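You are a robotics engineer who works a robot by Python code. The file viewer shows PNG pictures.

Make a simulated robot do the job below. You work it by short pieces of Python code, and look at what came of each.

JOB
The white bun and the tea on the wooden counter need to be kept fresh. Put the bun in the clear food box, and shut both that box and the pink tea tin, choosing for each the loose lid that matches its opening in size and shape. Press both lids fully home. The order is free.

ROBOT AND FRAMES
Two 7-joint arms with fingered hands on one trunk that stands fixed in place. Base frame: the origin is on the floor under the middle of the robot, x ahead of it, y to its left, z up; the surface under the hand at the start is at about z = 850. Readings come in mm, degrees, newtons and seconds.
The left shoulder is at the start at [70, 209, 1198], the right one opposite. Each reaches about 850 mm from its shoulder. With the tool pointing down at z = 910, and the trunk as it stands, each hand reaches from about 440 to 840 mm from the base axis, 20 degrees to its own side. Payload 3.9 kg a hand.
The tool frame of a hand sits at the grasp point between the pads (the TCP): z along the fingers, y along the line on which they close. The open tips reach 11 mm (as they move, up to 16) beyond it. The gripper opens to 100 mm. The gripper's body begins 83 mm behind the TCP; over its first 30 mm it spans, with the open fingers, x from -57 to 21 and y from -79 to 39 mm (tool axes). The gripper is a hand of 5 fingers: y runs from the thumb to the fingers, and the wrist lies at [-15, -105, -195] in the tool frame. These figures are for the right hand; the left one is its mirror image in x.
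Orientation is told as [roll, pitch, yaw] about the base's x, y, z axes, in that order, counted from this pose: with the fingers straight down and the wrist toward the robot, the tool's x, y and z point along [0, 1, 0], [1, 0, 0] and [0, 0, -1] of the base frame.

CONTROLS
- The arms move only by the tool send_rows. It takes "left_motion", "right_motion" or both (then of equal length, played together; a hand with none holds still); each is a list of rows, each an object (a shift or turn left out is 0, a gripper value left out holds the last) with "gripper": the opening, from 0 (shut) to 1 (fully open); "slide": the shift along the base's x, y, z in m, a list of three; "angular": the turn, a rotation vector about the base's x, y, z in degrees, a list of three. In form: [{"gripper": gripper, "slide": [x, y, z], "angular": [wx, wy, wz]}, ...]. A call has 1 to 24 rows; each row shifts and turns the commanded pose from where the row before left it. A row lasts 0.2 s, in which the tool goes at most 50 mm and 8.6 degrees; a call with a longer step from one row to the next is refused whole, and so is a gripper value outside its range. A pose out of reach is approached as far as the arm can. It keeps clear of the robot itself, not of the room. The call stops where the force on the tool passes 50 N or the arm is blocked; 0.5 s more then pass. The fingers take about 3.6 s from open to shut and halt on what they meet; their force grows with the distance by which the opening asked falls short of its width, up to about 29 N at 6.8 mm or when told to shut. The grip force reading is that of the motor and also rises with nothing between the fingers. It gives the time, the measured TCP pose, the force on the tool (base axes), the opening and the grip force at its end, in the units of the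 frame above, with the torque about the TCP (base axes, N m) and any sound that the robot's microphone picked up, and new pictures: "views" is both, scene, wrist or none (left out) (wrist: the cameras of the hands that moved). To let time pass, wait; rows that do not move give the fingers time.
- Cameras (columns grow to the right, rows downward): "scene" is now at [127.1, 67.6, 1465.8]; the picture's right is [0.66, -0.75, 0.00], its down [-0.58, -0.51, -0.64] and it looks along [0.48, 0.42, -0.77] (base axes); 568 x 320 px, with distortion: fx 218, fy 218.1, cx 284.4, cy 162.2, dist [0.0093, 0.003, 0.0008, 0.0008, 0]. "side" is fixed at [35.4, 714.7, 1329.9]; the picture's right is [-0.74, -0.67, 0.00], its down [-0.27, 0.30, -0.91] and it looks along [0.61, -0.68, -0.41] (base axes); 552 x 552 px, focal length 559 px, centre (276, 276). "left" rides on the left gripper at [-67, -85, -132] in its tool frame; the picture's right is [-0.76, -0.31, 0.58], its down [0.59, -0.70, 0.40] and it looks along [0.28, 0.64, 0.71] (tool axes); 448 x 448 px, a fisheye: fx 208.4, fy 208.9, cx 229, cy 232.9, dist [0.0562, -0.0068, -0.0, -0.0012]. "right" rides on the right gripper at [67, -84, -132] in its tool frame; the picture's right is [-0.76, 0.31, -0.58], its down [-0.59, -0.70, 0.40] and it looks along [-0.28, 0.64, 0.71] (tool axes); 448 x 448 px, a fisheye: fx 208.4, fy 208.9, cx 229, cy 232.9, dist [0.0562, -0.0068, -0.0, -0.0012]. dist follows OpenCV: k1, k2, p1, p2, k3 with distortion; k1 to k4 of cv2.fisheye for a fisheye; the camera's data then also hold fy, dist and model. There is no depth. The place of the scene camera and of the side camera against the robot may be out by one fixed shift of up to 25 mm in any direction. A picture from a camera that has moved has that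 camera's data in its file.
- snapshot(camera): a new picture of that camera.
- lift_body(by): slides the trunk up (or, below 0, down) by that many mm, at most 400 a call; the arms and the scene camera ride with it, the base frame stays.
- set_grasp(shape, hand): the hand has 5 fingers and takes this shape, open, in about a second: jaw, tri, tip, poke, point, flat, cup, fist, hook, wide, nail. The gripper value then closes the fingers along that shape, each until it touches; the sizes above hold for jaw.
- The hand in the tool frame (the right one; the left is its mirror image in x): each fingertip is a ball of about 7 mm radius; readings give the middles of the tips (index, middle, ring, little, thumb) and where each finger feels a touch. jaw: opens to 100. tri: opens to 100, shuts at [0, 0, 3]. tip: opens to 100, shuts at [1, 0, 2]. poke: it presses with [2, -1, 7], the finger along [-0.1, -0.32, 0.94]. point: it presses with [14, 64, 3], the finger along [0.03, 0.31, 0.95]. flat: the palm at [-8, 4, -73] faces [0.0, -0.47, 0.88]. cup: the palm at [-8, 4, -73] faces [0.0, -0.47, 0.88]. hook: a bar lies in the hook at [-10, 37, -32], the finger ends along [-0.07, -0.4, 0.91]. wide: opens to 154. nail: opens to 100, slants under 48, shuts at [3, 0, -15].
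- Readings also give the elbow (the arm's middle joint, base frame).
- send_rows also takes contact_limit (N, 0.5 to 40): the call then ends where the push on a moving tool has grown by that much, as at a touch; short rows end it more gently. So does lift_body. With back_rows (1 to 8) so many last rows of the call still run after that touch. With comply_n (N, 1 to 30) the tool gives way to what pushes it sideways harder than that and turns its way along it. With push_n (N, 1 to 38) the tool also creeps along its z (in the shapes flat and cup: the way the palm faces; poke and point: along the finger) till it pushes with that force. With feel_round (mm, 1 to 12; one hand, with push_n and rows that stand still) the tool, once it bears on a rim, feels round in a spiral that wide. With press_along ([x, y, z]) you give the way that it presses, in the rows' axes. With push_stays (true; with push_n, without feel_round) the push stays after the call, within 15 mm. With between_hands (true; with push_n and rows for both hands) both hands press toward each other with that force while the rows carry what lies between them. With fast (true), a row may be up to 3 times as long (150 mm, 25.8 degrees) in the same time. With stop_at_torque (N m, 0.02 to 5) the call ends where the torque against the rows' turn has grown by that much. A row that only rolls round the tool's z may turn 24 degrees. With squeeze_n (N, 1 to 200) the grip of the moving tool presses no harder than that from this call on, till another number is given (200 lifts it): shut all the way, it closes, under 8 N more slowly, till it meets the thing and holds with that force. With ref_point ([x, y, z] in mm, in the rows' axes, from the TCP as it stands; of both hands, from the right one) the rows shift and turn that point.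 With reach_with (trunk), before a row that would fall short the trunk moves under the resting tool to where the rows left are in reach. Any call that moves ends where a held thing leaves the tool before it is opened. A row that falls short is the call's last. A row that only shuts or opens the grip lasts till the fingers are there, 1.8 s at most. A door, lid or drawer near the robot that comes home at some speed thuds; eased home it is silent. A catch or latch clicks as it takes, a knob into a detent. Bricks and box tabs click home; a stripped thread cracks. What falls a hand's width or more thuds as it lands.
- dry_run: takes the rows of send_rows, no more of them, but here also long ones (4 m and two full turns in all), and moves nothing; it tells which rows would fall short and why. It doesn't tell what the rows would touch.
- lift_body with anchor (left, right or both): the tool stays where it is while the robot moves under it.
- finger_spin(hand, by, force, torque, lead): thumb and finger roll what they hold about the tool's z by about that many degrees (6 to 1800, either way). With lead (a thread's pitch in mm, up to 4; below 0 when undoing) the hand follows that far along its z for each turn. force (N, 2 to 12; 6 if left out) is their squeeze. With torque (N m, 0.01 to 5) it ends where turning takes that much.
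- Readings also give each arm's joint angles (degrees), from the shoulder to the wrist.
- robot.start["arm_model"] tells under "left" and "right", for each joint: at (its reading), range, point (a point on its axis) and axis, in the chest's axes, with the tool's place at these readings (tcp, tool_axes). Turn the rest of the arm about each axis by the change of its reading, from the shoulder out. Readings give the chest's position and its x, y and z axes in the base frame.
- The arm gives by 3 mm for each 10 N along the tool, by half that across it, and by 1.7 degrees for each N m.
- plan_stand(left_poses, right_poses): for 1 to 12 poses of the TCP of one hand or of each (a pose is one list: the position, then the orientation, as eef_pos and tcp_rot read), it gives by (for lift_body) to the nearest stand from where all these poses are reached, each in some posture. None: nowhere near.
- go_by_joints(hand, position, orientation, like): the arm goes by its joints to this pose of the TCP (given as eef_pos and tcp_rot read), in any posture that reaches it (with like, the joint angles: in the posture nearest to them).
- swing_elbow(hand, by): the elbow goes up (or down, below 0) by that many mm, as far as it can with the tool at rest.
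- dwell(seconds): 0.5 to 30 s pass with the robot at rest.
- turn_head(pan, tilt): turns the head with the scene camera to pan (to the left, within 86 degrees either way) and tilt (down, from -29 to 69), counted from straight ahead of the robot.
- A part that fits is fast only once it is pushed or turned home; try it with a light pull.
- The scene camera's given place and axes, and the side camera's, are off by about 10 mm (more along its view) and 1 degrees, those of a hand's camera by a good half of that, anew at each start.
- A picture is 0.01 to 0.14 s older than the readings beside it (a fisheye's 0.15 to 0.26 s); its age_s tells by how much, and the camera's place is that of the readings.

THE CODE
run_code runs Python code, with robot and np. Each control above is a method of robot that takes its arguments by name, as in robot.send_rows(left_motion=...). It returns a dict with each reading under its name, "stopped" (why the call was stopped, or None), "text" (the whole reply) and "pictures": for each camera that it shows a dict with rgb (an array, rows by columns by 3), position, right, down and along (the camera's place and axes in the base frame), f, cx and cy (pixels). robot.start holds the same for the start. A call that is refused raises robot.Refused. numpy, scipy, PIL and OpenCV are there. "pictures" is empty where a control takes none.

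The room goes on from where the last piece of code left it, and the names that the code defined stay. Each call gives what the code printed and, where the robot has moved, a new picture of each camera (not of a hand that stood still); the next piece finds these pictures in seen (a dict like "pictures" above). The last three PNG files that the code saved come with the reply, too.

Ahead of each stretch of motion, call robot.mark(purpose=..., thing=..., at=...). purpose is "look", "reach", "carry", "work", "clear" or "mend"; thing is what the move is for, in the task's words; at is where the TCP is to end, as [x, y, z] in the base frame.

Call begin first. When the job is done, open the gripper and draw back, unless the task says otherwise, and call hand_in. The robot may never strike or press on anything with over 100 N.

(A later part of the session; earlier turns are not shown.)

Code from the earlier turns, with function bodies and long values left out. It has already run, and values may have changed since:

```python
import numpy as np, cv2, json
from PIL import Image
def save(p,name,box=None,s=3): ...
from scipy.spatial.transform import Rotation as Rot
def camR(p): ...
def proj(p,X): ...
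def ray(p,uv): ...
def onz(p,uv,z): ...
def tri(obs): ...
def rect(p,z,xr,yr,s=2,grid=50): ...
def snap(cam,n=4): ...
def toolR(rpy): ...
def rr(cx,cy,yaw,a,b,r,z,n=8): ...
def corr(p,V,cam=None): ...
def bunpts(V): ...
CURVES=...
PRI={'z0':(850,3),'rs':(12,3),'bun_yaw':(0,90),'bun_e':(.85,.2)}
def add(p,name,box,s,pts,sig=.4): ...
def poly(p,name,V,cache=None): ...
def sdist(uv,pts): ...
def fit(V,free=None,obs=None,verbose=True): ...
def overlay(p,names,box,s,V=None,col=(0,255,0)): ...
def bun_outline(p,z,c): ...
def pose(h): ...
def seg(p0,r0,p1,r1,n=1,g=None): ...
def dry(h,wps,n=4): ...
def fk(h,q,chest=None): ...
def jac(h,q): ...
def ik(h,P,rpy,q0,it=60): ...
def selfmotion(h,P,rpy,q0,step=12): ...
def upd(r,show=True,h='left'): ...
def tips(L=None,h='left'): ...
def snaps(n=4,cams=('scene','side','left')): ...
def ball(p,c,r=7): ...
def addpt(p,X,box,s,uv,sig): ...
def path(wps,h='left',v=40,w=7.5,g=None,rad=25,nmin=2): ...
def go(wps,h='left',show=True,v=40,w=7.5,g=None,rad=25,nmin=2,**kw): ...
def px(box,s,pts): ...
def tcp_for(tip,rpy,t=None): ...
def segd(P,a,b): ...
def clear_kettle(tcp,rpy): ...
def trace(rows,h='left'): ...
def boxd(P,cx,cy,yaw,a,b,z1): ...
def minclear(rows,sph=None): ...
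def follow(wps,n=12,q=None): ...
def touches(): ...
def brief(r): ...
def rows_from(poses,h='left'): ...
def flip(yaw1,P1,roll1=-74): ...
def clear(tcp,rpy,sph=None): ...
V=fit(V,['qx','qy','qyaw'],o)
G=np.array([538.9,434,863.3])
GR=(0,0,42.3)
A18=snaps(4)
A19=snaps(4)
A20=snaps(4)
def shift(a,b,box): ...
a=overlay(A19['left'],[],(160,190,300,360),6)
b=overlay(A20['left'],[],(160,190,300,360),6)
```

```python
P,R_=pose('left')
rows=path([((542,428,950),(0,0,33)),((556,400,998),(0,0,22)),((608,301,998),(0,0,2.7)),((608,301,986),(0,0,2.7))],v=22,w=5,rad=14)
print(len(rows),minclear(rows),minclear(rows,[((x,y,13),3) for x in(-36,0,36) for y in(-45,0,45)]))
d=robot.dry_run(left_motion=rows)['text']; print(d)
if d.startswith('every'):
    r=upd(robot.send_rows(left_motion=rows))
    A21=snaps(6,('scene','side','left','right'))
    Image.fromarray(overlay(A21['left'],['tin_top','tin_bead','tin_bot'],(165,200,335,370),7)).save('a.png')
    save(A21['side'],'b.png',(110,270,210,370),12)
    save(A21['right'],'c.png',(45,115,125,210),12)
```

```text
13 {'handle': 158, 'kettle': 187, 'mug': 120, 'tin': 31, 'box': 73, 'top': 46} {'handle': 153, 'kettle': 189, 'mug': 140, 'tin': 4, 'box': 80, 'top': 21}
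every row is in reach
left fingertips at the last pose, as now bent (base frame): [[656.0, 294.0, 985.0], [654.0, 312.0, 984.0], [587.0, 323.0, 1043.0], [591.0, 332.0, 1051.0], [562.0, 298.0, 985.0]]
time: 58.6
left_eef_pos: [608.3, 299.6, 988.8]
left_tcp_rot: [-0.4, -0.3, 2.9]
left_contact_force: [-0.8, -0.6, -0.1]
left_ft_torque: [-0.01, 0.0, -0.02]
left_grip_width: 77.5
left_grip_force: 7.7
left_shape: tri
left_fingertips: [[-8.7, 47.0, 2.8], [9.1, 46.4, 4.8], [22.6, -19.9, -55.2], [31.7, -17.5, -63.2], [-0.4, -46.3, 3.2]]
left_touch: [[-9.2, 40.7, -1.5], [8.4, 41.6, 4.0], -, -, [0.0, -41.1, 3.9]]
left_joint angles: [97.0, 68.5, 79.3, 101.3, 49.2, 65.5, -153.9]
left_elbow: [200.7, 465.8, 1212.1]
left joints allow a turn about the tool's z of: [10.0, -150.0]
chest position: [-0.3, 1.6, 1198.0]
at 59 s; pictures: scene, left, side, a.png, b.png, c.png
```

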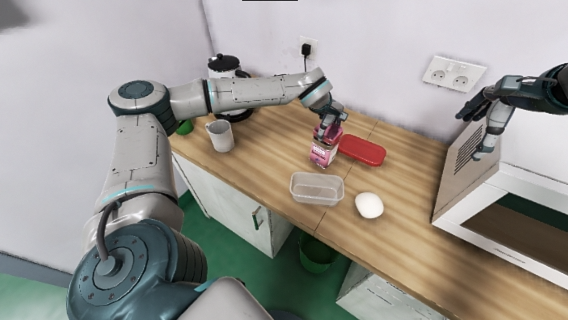

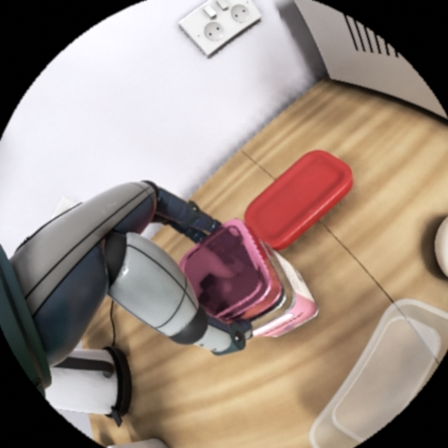

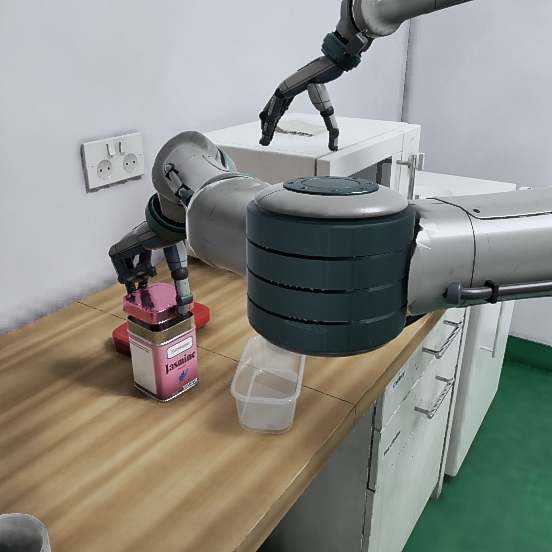

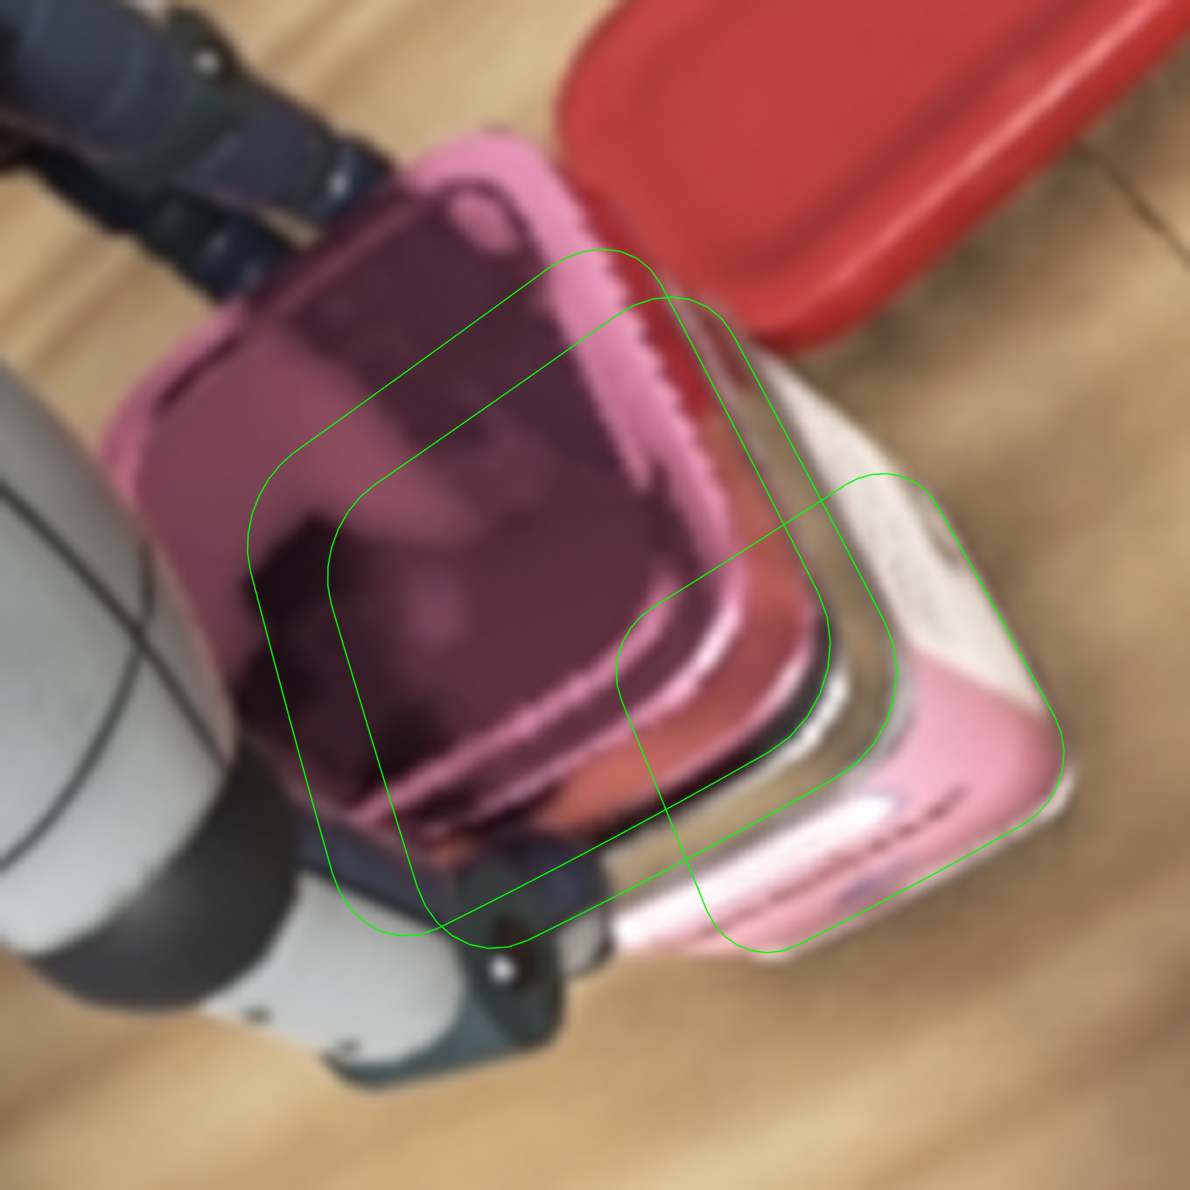

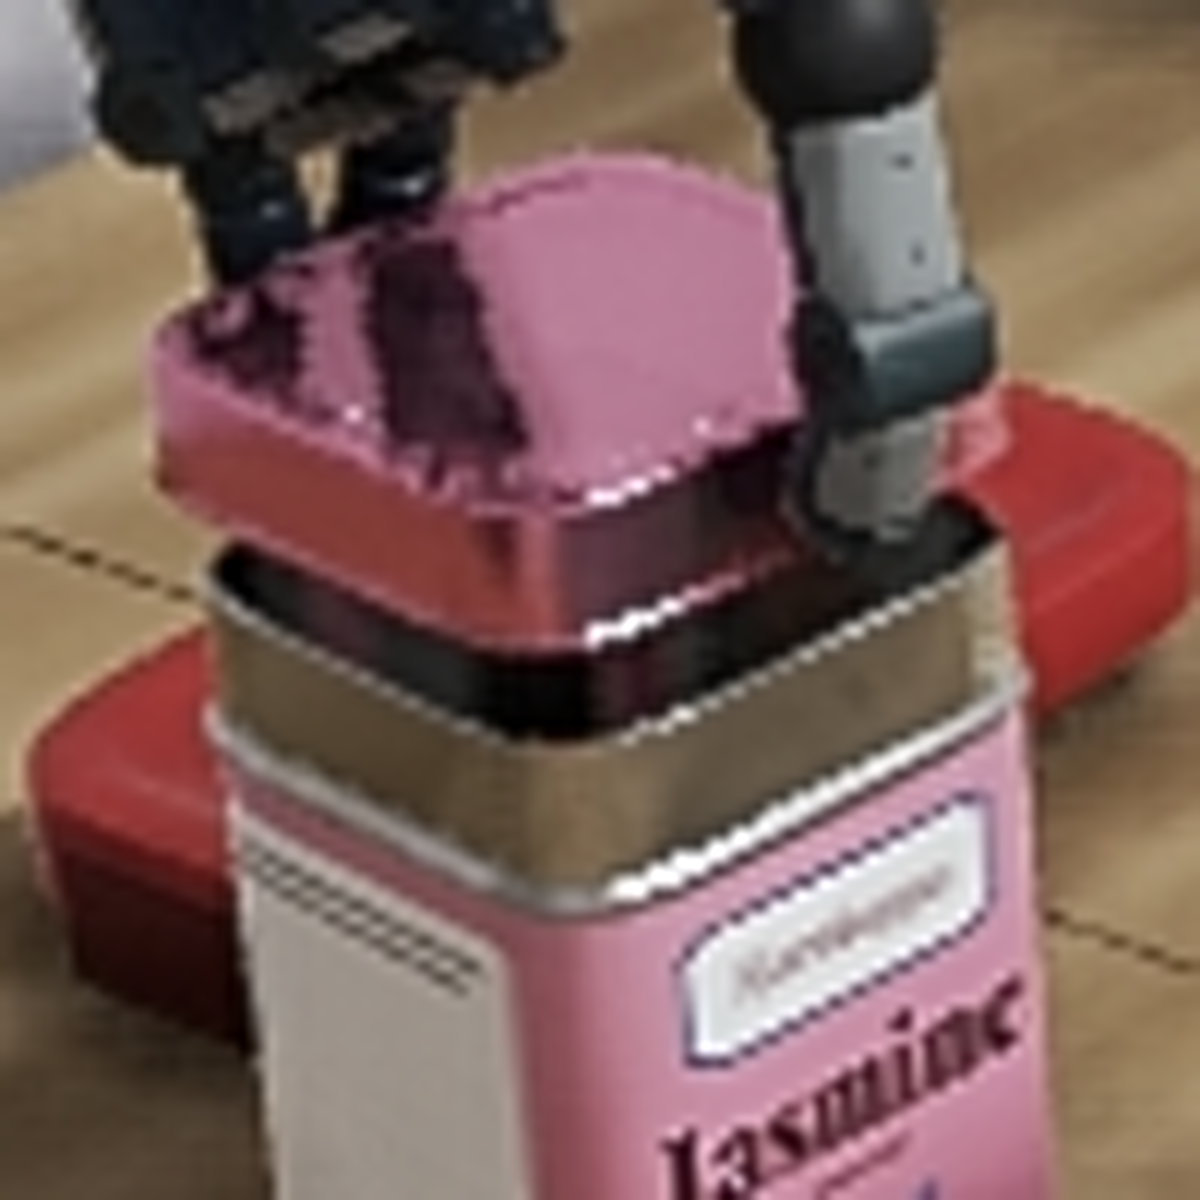

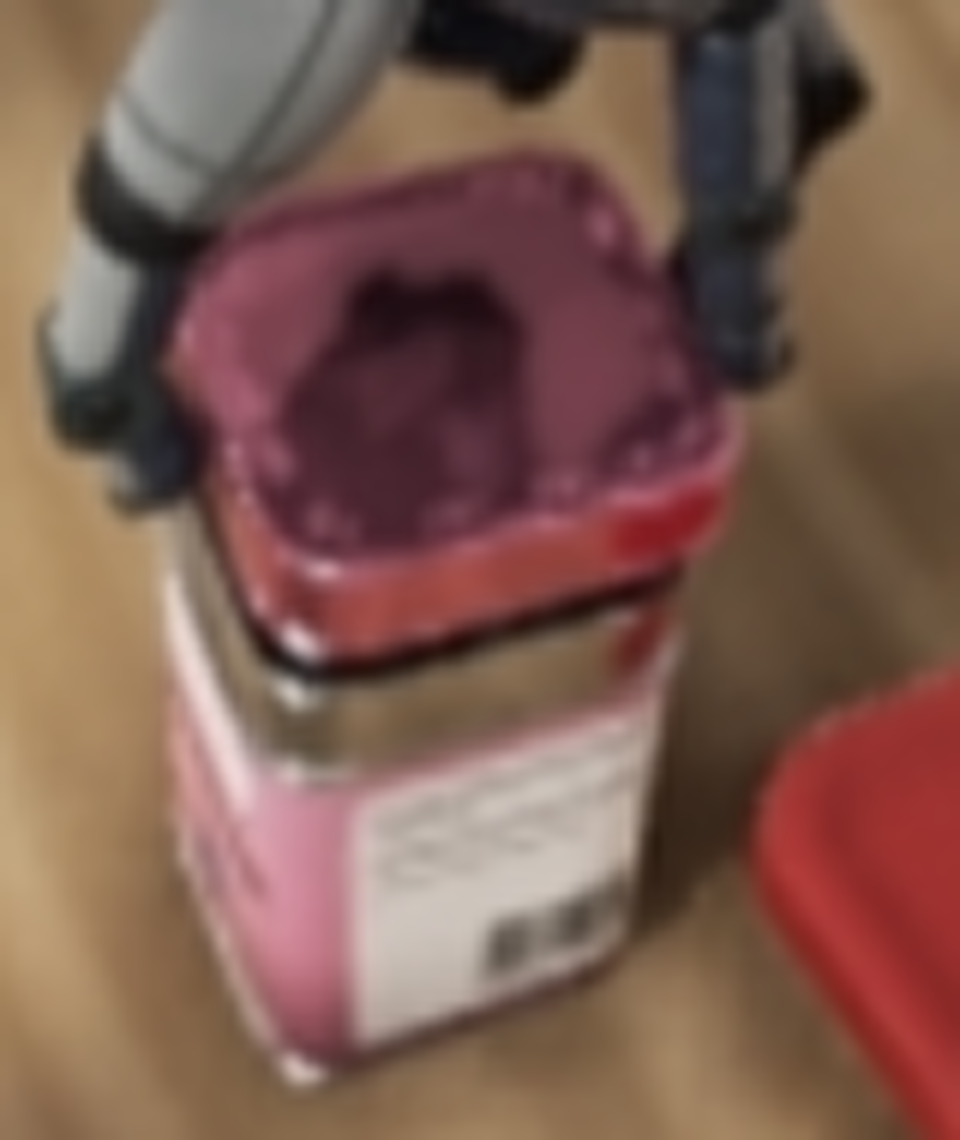

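```python
def own(p,name,sp=1.0,sr=.2):
    """give this picture its own small pose error"""
    q=dict(p); base=p['cam']; q['cam']=name
    for i in range(6): V[f'{name}{i}']=V[f'{base}{i}']; PRI[f'{name}{i}']=(V[f'{base}{i}'],sp if i<3 else sr)
    return q,[f'{name}{i}' for i in range(6)]
def posed(X,V,k): return X@Rot.from_euler('xyz',[V[k+'ro'],V[k+'pi'],V[k+'ya']],degrees=True).as_matrix().T+[V[k+'x'],V[k+'y'],V[k+'z']]
V.update(Lx=609,Ly=302,Lz=975,Lro=0,Lpi=0,Lya=2.7,La=75.6,Lb=77,Lh=16.3)
PRI.update(La=(75.6,.7),Lb=(77,.7),Lh=(16.3,.6))
CURVES['L_top']=lambda V:posed(rr(0,0,0,V['La'],V['La'],13.2,V['Lh']+.5),V,'L')
CURVES['L_bot']=lambda V:posed(rr(0,0,0,V['Lb'],V['Lb'],14,.5),V,'L')
l,fl=own(A21['left'],'l21_'); rg,fr=own(A21['right'],'r21_'); s_,fs=own(A21['side'],'s21_',.5,.02)
bl=((165,200),7); bs=((110,270),12); br=((45,115),12)
o=[(l,'L_top',px(*bl,[(102,440),(135,385),(200,325),(300,248),(410,168),(460,135),(505,127),(545,150),(600,245),(660,360),(715,470),(742,560),(735,630),(690,695),(620,737),(520,790)]),.6),
   (l,'L_bot',px(*bl,[(730,415),(780,520),(812,600),(812,660),(770,722),(700,770),(620,815)]),.6),
   (l,'tin_top',px(*bl,[(842,680),(815,730),(770,768),(700,808),(620,853),(833,620)]),.5),
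   (l,'tin_bead',px(*bl,[(905,690),(890,745),(850,780),(750,835),(790,420),(860,560)]),.9),
   (l,'tin_bot',px(*bl,[(1065,790),(1020,830),(930,882),(850,925),(790,955)]),.6),
   (s_,'L_top',px(*bs,[(155,350),(185,308),(280,260),(470,182),(540,157),(600,150),(680,160),(770,198),(260,425),(370,480),(460,513),(530,515),(620,490),(720,445)]),.5),
   (s_,'L_bot',px(*bs,[(160,490),(230,535),(340,590),(440,638),(520,652),(620,628),(720,582),(980,465)]),.4),
   (s_,'tin_top',px(*bs,[(207,580),(250,622),(350,672),(450,722),(540,747),(640,733),(740,688),(850,635),(960,580),(1003,540)]),.4),
   (rg,'L_top',px(*br,[(178,335),(205,255),(280,210),(400,178),(510,152),(580,160),(635,230),(728,420),(700,478),(600,505),(480,540),(380,565),(320,568),(240,470)]),.4),
   (rg,'L_bot',px(*br,[(298,645),(350,663),(450,635),(560,603),(680,563),(250,580)]),.4),
   (rg,'tin_top',px(*br,[(290,690),(360,688),(460,660),(570,628),(660,600),(230,610)]),.4)]
V=fit(V,['Lx','Ly','Lz','Lro','Lpi','Lya','La','Lb','Lh']+fl+fr+fs,o)
print('offset',V['Lx']-V['tx'],V['Ly']-V['ty'],V['Lz']-V['z0']-V['th'],V['Lya']-V['tyaw'])
Image.fromarray(overlay(l,['tin_top','L_top','L_bot'],(165,200,335,370),7)).save('a.png')
Image.fromarray(overlay(s_,['tin_top','L_top','L_bot'],(110,270,210,370),12)).save('b.png')
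```

```text
Lx 610.96±0.39; Ly 301.01±0.31; Lz 975.23±0.43; Lro 0.22±0.34; Lpi -0.24±0.44; Lya 2.32±0.47; La 75.23±0.37; Lb 77.08±0.44; Lh 16.50±0.40; l21_0 5.66±0.55; l21_1 -3.17±0.55; l21_2 6.67±0.59; l21_3 0.54±0.15; l21_4 0.18±0.17; l21_5 0.45±0.19; r21_0 3.30±1.03; r21_1 0.57±0.86; r21_2 -4.66±0.92; r21_3 0.43±0.16; r21_4 -0.36±0.15; r21_5 0.20±0.19; s21_0 12.31±0.33; s21_1 -3.60±0.30; s21_2 -2.12±0.49; s21_3 0.19±0.02; s21_4 -0.05±0.02; s21_5 0.05±0.02
[('l21_', 'L_top', 0.46), ('l21_', 'L_bot', 0.54), ('l21_', 'tin_top', 0.36), ('l21_', 'tin_bead', 0.4), ('l21_', 'tin_bot', 0.31), ('s21_', 'L_top', 0.42), ('s21_', 'L_bot', 0.37), ('s21_', 'tin_top', 0.26), ('r21_', 'L_top', 0.66), ('r21_', 'L_bot', 0.53), ('r21_', 'tin_top', 0.17)]
offset 2.9006119599047224 -0.13995788765032557 12.240341447820484 -0.3297707011208919
at 59 s; pictures: a.png, b.png
```

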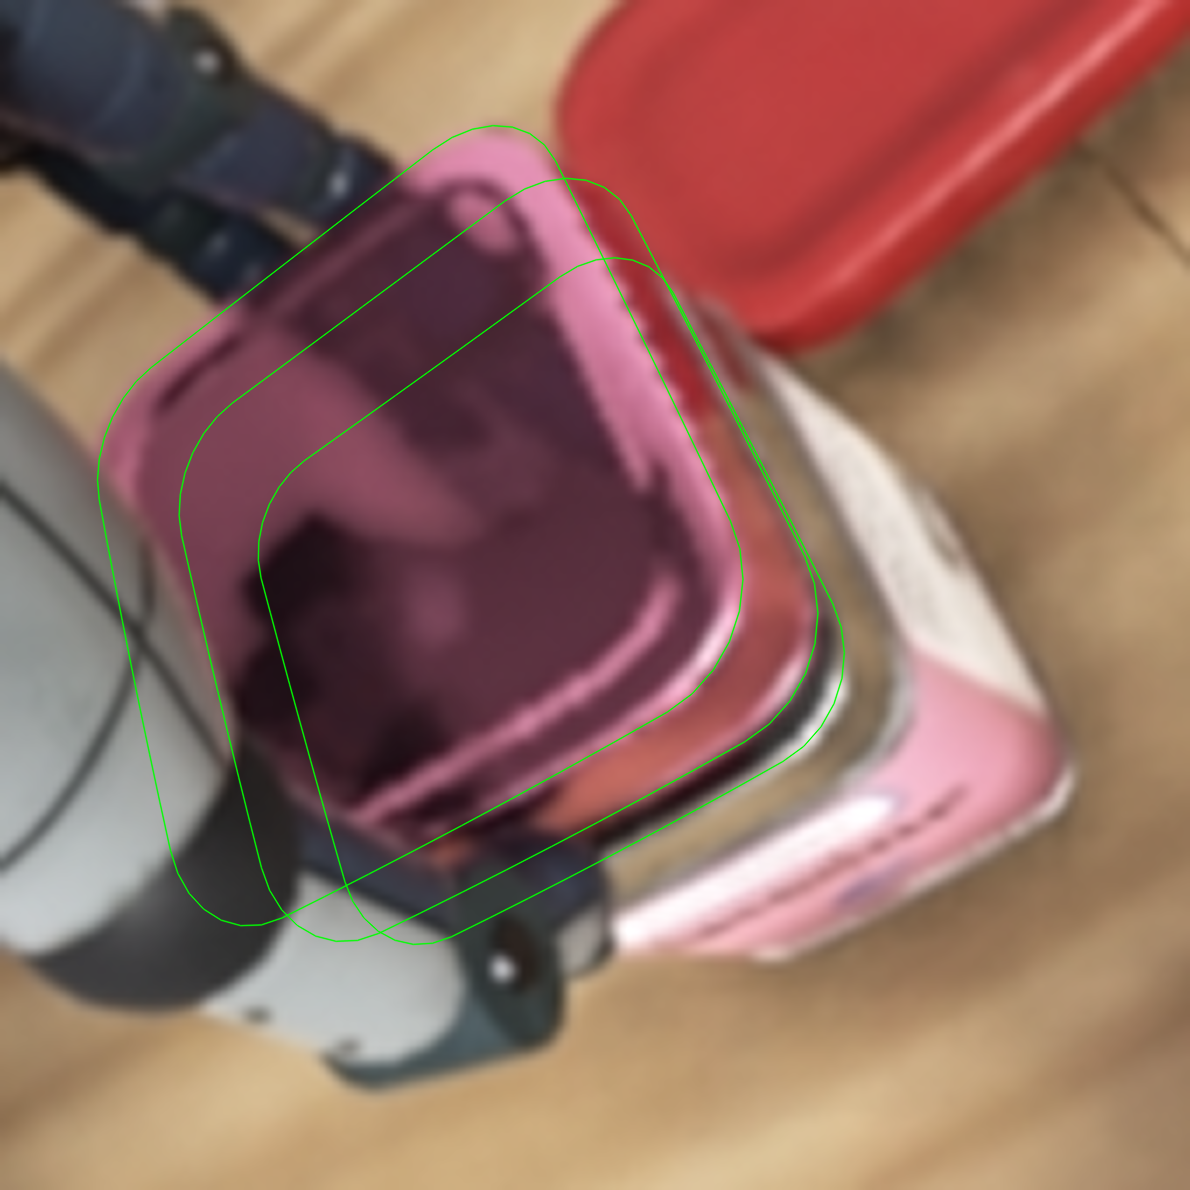

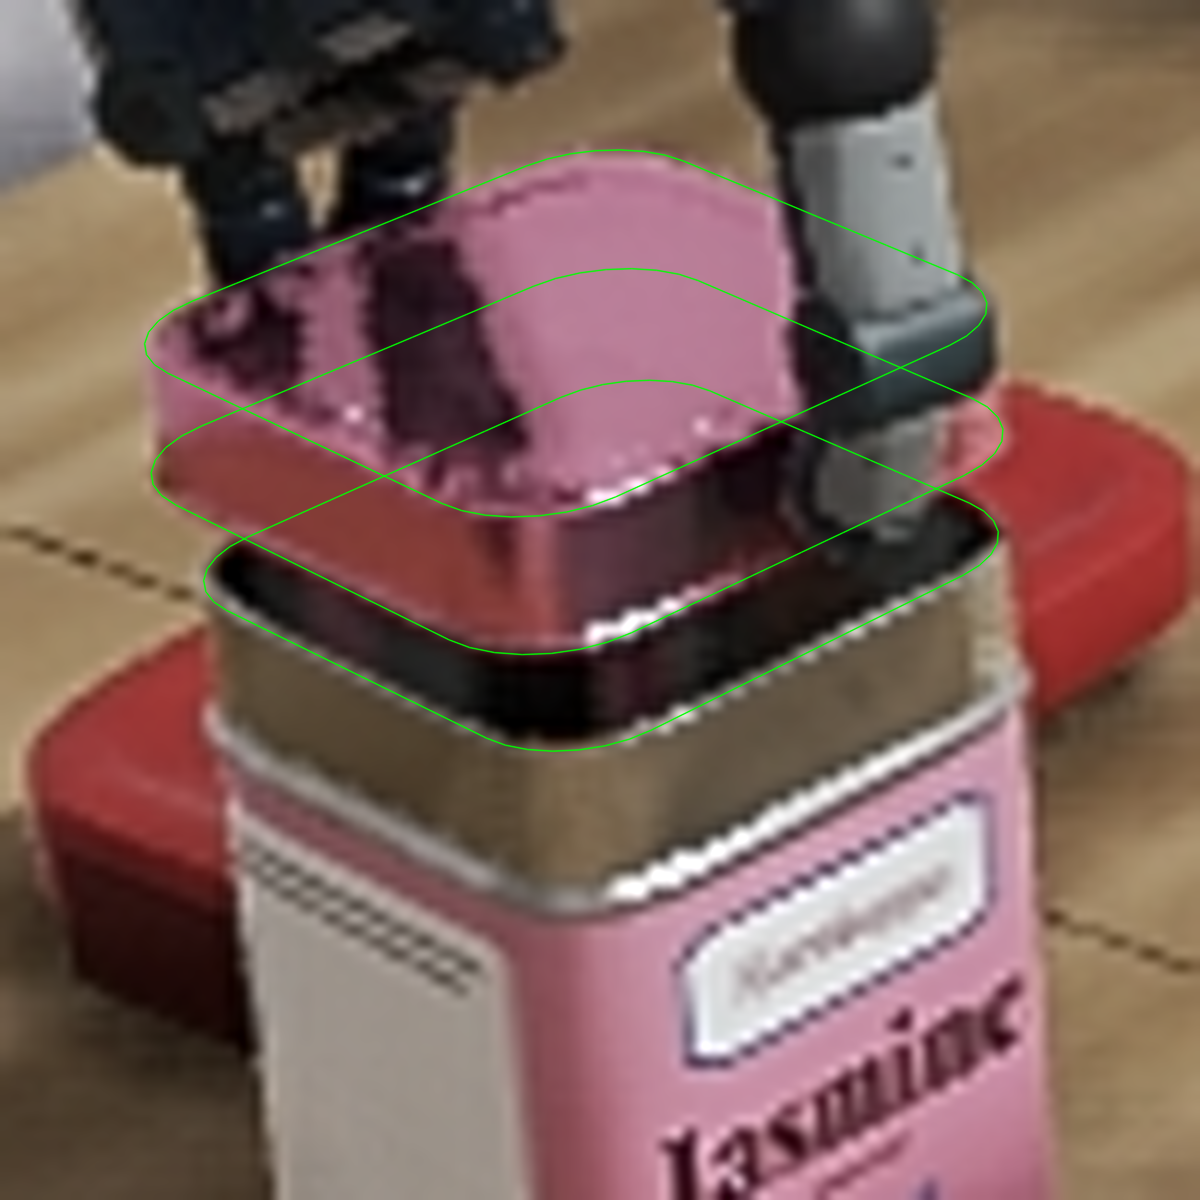

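```python
robot.mark(purpose='carry',thing='pink tin lid',at=[605.6,299.6,961])
rows=[{'slide':[-0.0018,0,-0.004],'angular':[-.1,.1,.2]},{'slide':[-0.001,0,-0.004],'angular':[-.1,.1,.1]}]+[{'slide':[0,0,-0.002]}]*10
r=brief(robot.send_rows(left_motion=rows,contact_limit=4)); print(r['text'][-300:])
A22=snaps(5,('side','left','right'))
save(A22['left'],'a.png',(165,200,335,370),7)
Image.fromarray(overlay(A22['side'],[],(110,270,210,370),12)).save('b.png')
save(A22['right'],'c.png',(45,115,125,210),12)
```

```text
61.8 [605.9, 299.7, 961.7] [-0.4, -0.3, 2.9] F [-0.1, 0.0, 1.9] None w 77.5 g 7.1 
   tips [[-8.7, 47.0, 2.8], [9.1, 46.4, 4.8], [22.6, -19.9, -55.2], [31.7, -17.5, -63.2], [-0.4, -46.3, 3.2]] 
   touch [[-8.6, 40.7, -1.8], [9.1, 41.0, 4.2], None, None, [-0.4, -41.5, 3.0]] stopped in row 12 (left hand): the force on the tool changed by as much as was asked; the commanded pose now lies on the row's line, as far along as the tool got None
t position: [-0.8, 1.6, 1197.9]
chest axes: [[1.0, 0.0, 0.0002], [0.0, 1.0, 0.0001], [-0.0002, -0.0001, 1.0]]
head pan, tilt: [41.2, 50.2]
stopped in row 12 (left hand): the force on the tool changed by as much as was asked; the commanded pose now lies on the row's line, as far along as the tool got
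at 62 s; pictures: scene, left, side, a.png, b.png, c.png
```

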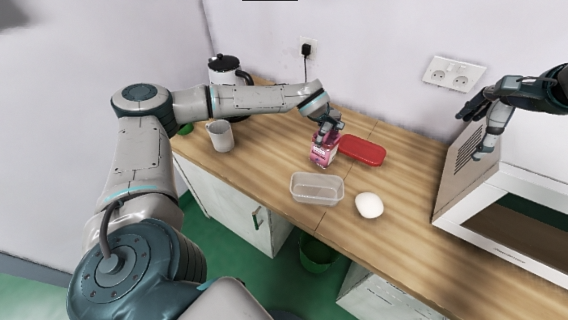

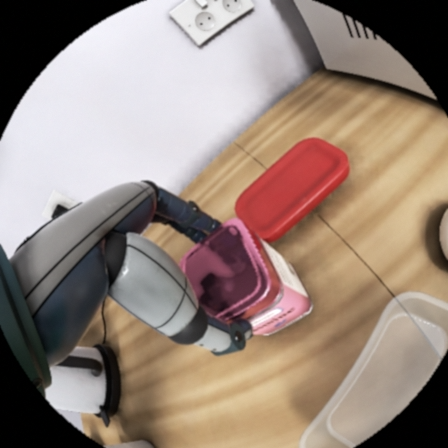

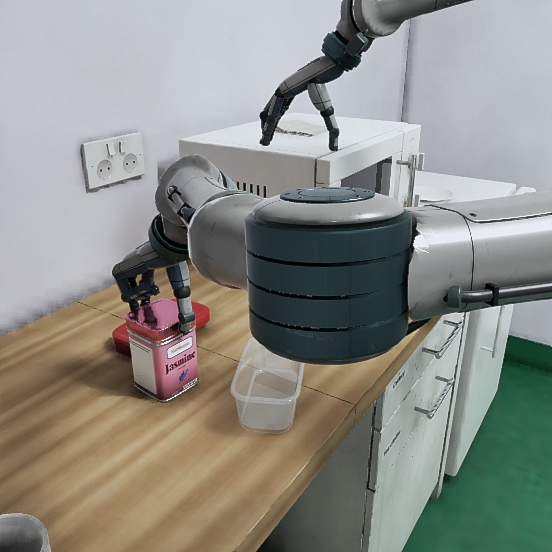

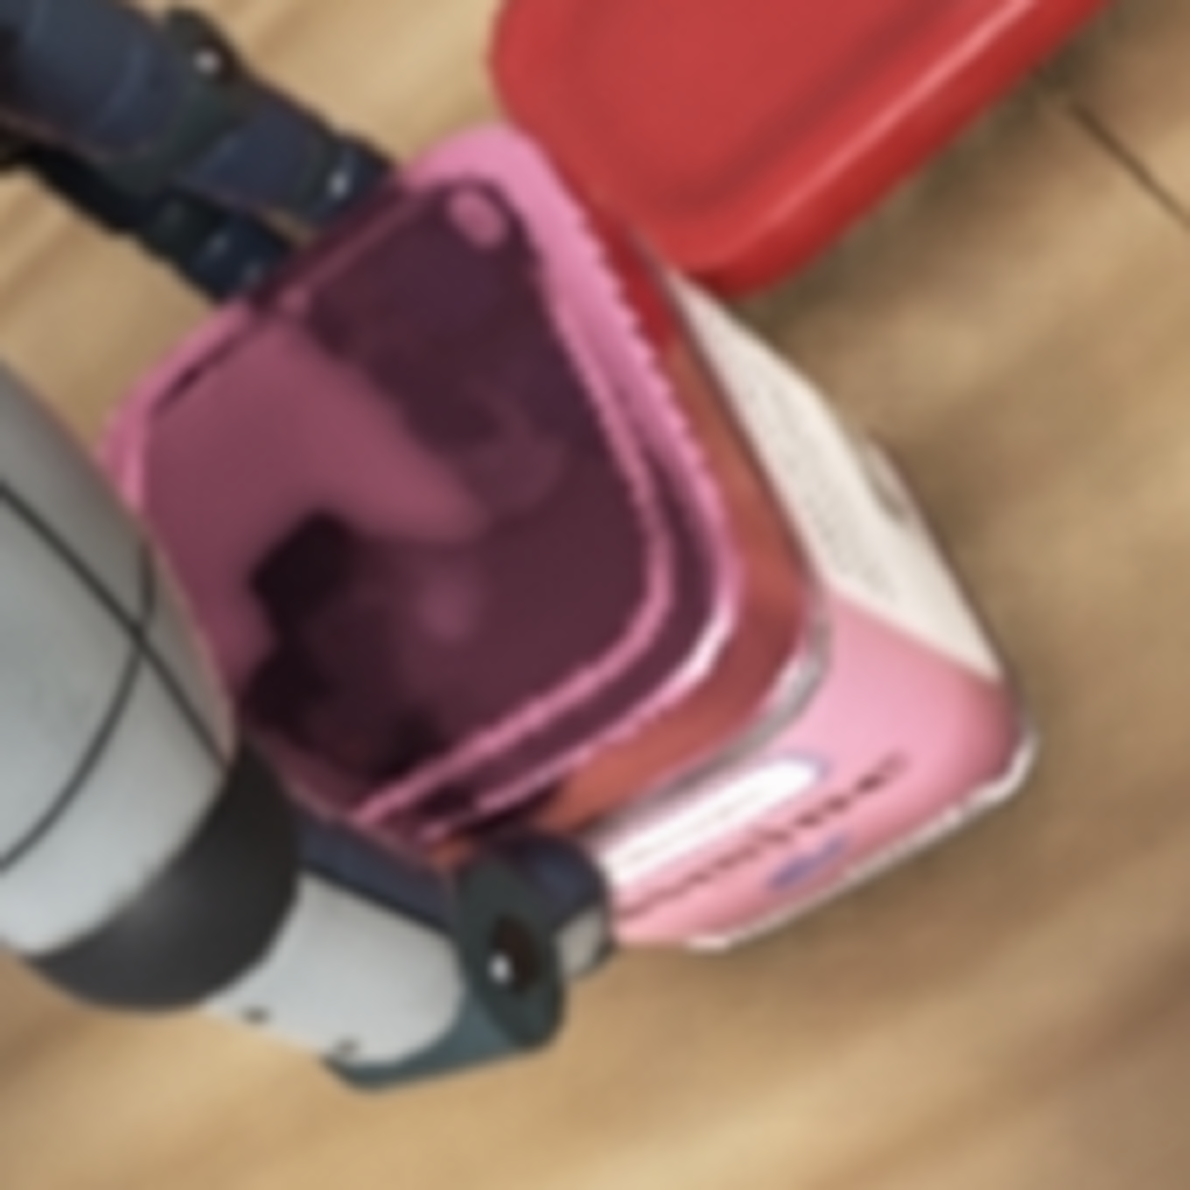

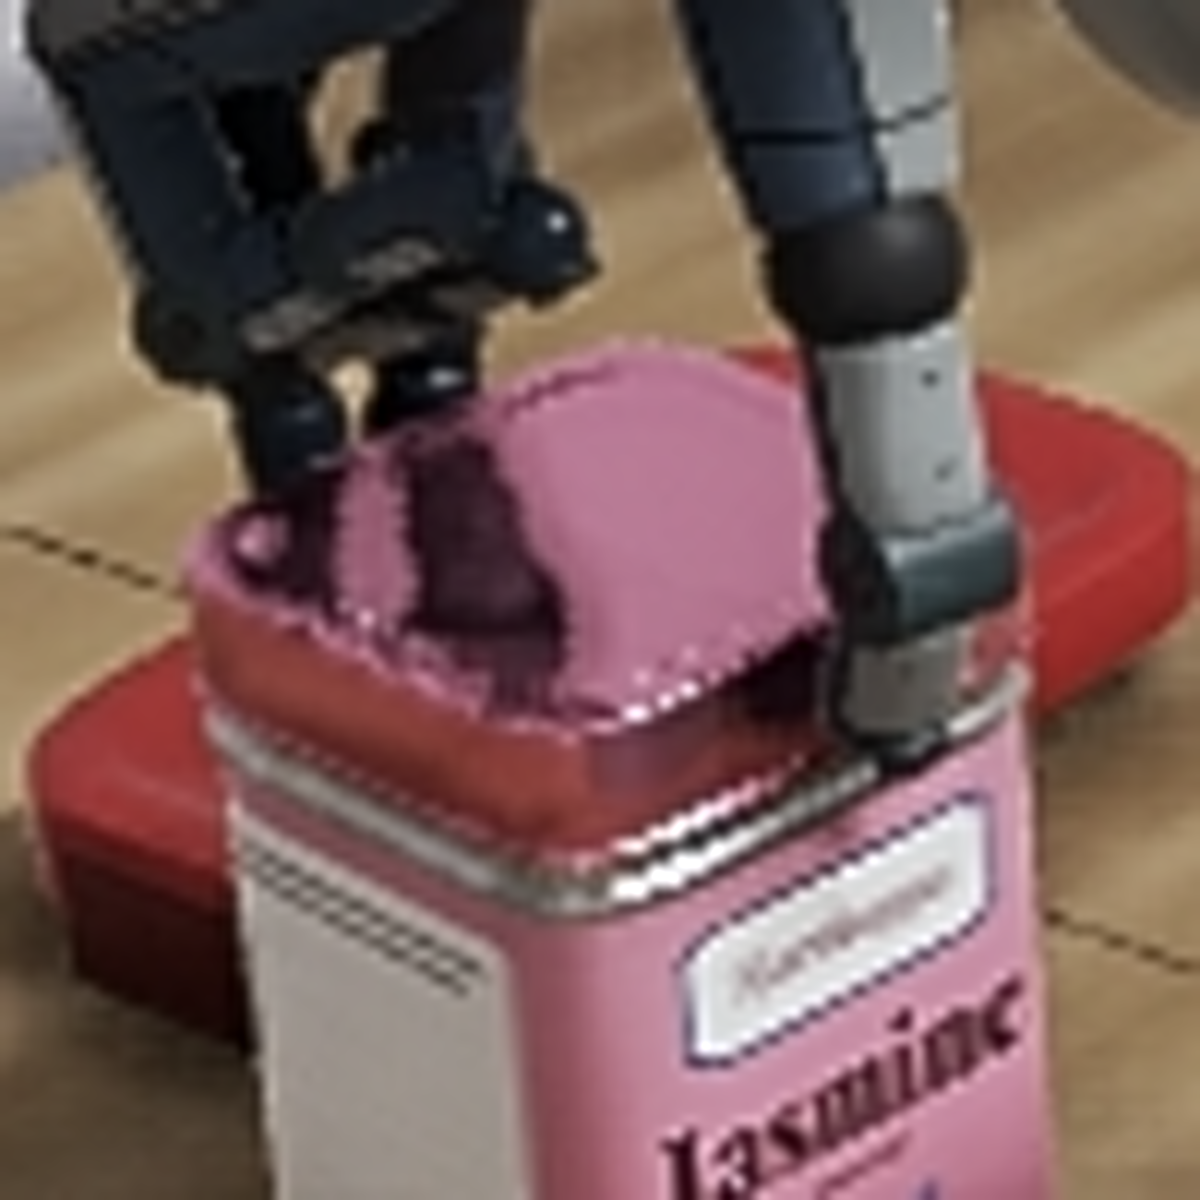

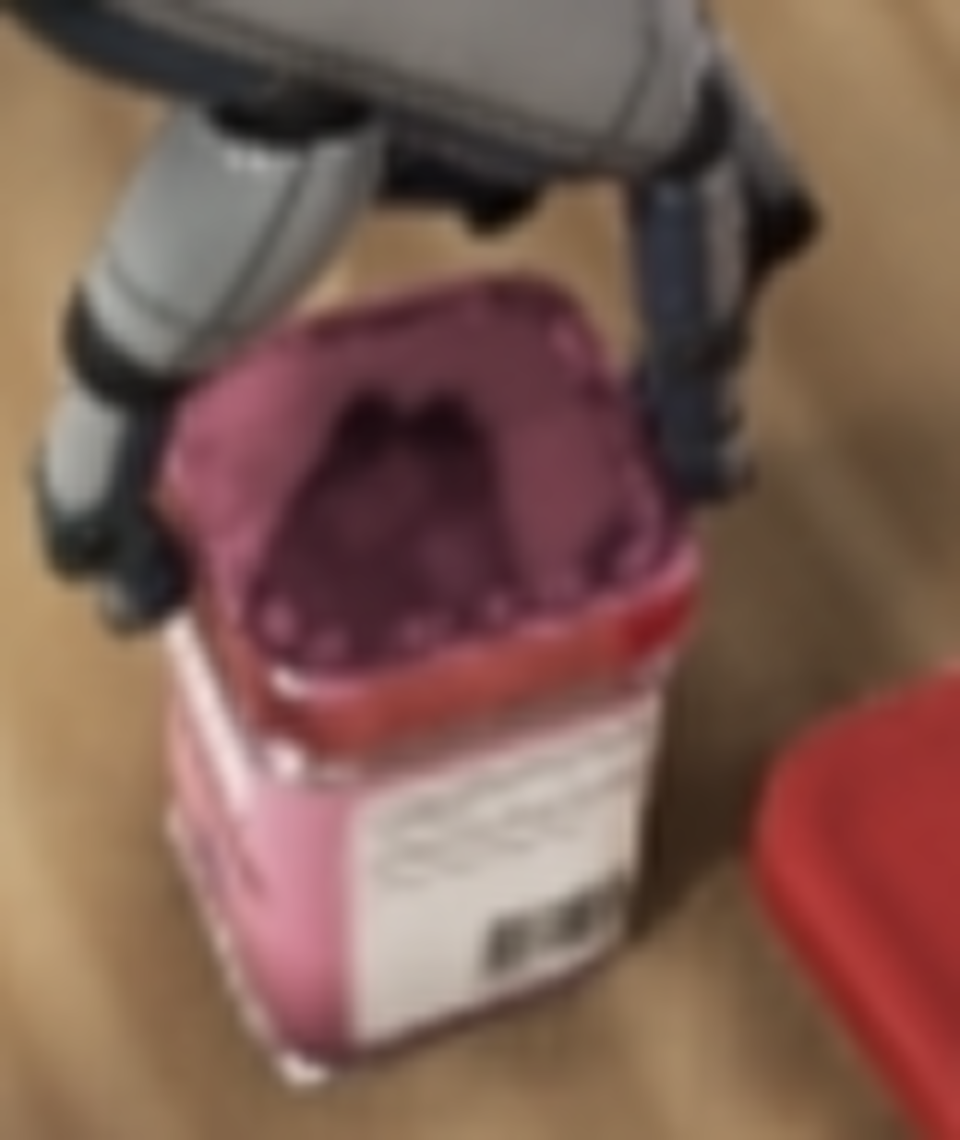

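```python
robot.mark(purpose='work',thing='press the pink lid home',at=[605.9,299.7,958])
r=brief(robot.send_rows(left_motion=[{'gripper':0.0},{}]+[{'slide':[0,0,-0.001]}]*12,squeeze_n=18,contact_limit=20)); print([l for l in r['text'].split('\n') if 'heard' in l or 'torque' in l])
A23=snaps(5,('side','left','right'))
save(A23['left'],'a.png',(165,200,335,370),7)
Image.fromarray(np.hstack([overlay(A['side'],[],(118,285,205,360),10) for A in (A22,A23)])).save('b.png')
```

```text
64.8 [605.1, 299.2, 961.9] [-0.5, -0.4, 3.0] F [-2.2, 0.1, 15.1] None w 75.1 g 18.1 
   tips [[-8.7, 47.0, 2.8], [9.1, 46.4, 4.8], [22.5, -19.3, -54.3], [31.7, -17.5, -63.2], [-0.4, -44.1, 2.6]] 
   touch [[-8.7, 40.6, -2.3], [9.0, 40.9, 3.7], None, None, [0.8, -40.4, 2.5]] None snap
['left_ft_torque: [-0.03, 0.17, 0.01]', 'right_ft_torque: [0.04, 0.0, -0.02]', 'heard: snap']
at 65 s; pictures: scene, side, a.png, b.png
```

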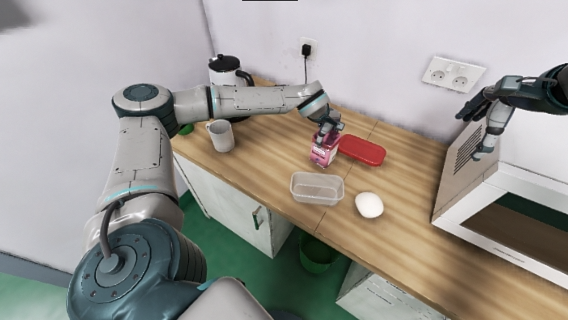

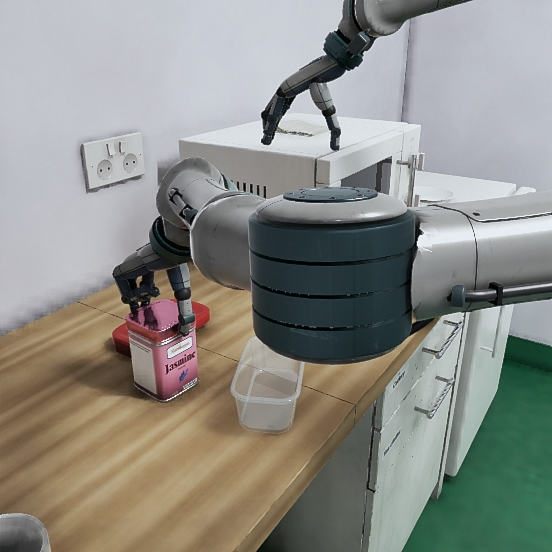

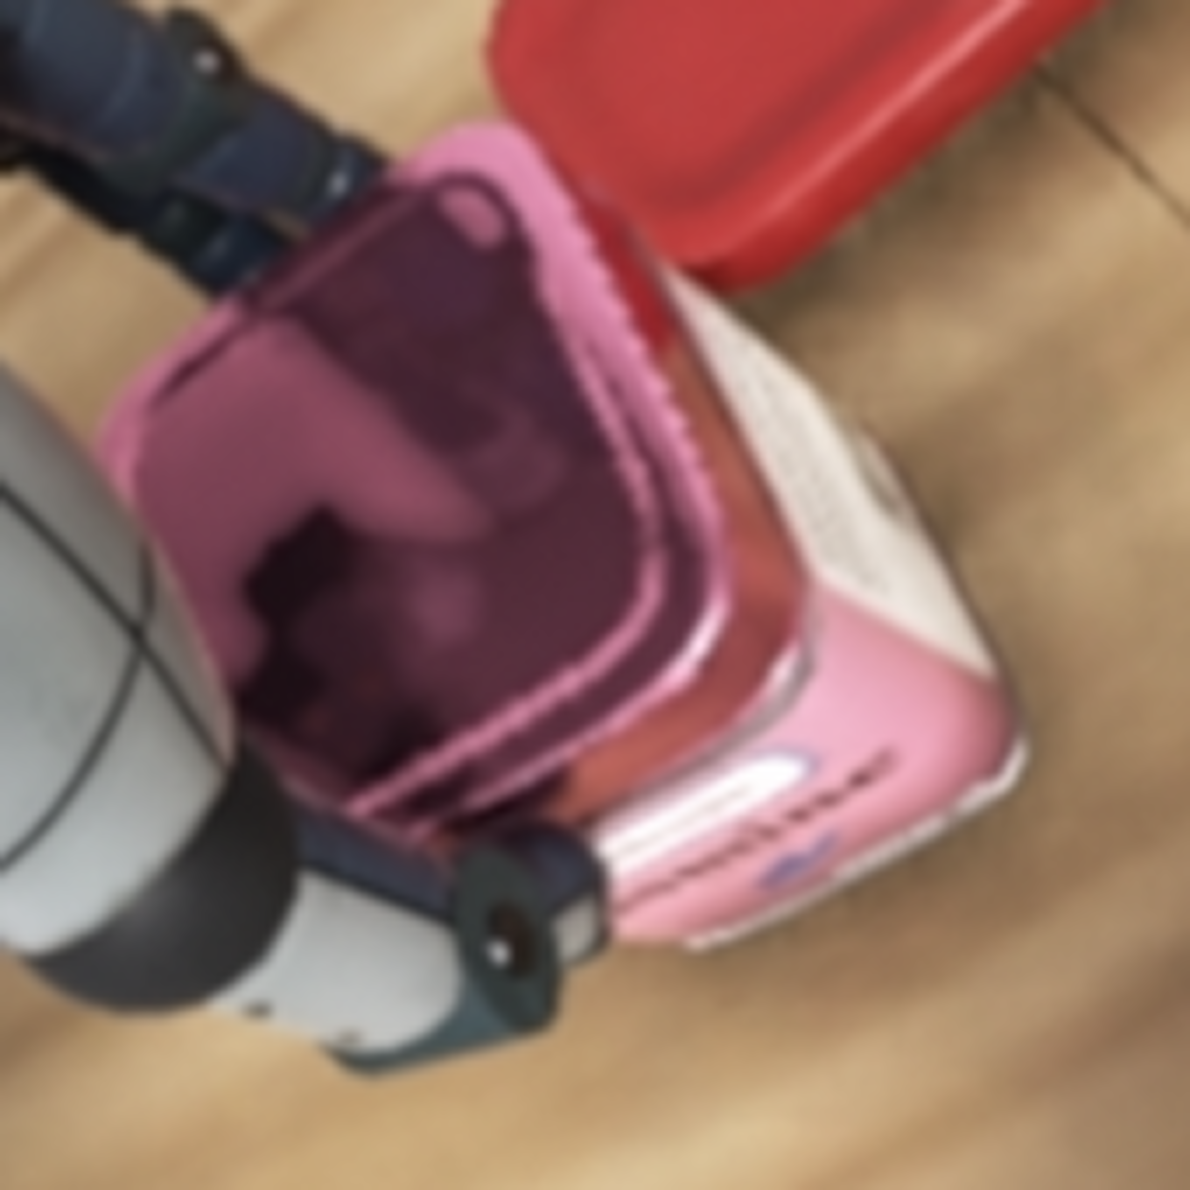

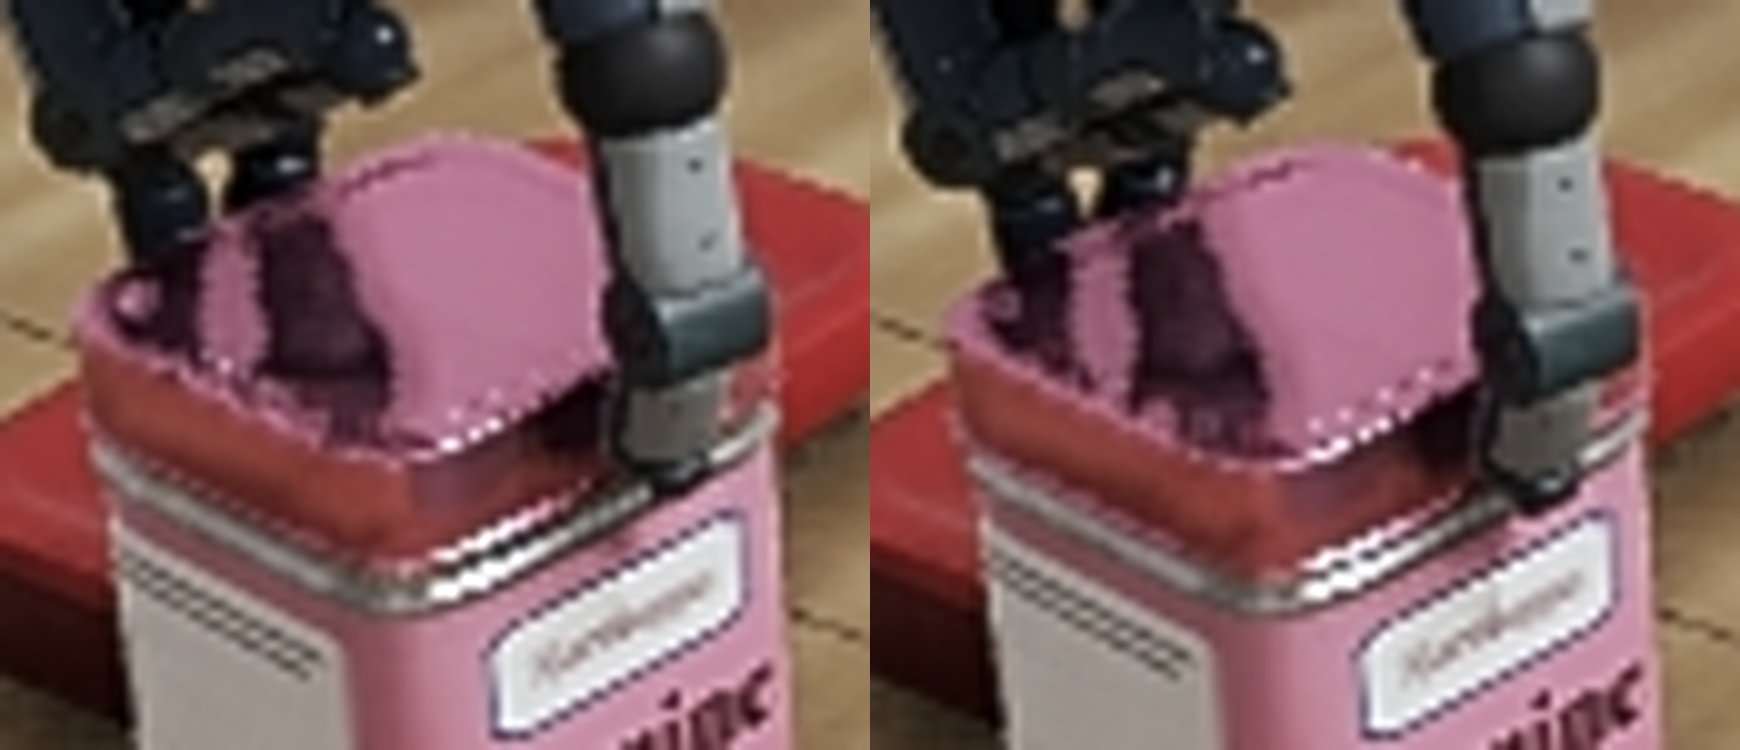

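```python
robot.mark(purpose='work',thing='light pull on the pink lid',at=[605.5,299.5,965])
r=brief(robot.send_rows(left_motion=[{'slide':[0,0,0.004]}]*3+[{'slide':[0,0,0.003]},{},{},{}],squeeze_n=10))
A24=snaps(3,('side','left'))
Image.fromarray(np.hstack([overlay(A['side'],[],(118,285,210,410),8) for A in (A23,A24)])).save('b.png')
print('tin body shift px',shift(A23['side'],A24['side'],(160,345,198,395)),'lid',shift(A23['side'],A24['side'],(128,318,165,340)))
```

```text
66.4 [607.1, 300.7, 963.2] [-0.5, 0.1, 3.1] F [-0.7, -0.4, -3.0] [-0.27, -0.09, -2.5] w 76.2 g 10.4 
   tips [[-8.7, 47.0, 2.8], [9.1, 46.4, 4.8], [22.5, -19.3, -54.3], [31.7, -17.5, -63.2], [0.4, -46.4, 2.9]] 
   touch [[-9.0, 41.2, -1.1], [8.3, 41.3, 4.5], None, None, [0.3, -41.5, 2.9]] None None
tin body shift px [-0.25999999046325684, -0.9700000286102295] lid [-1.1799999475479126, -1.350000023841858]
at 66 s; pictures: scene, left, side, b.png
```

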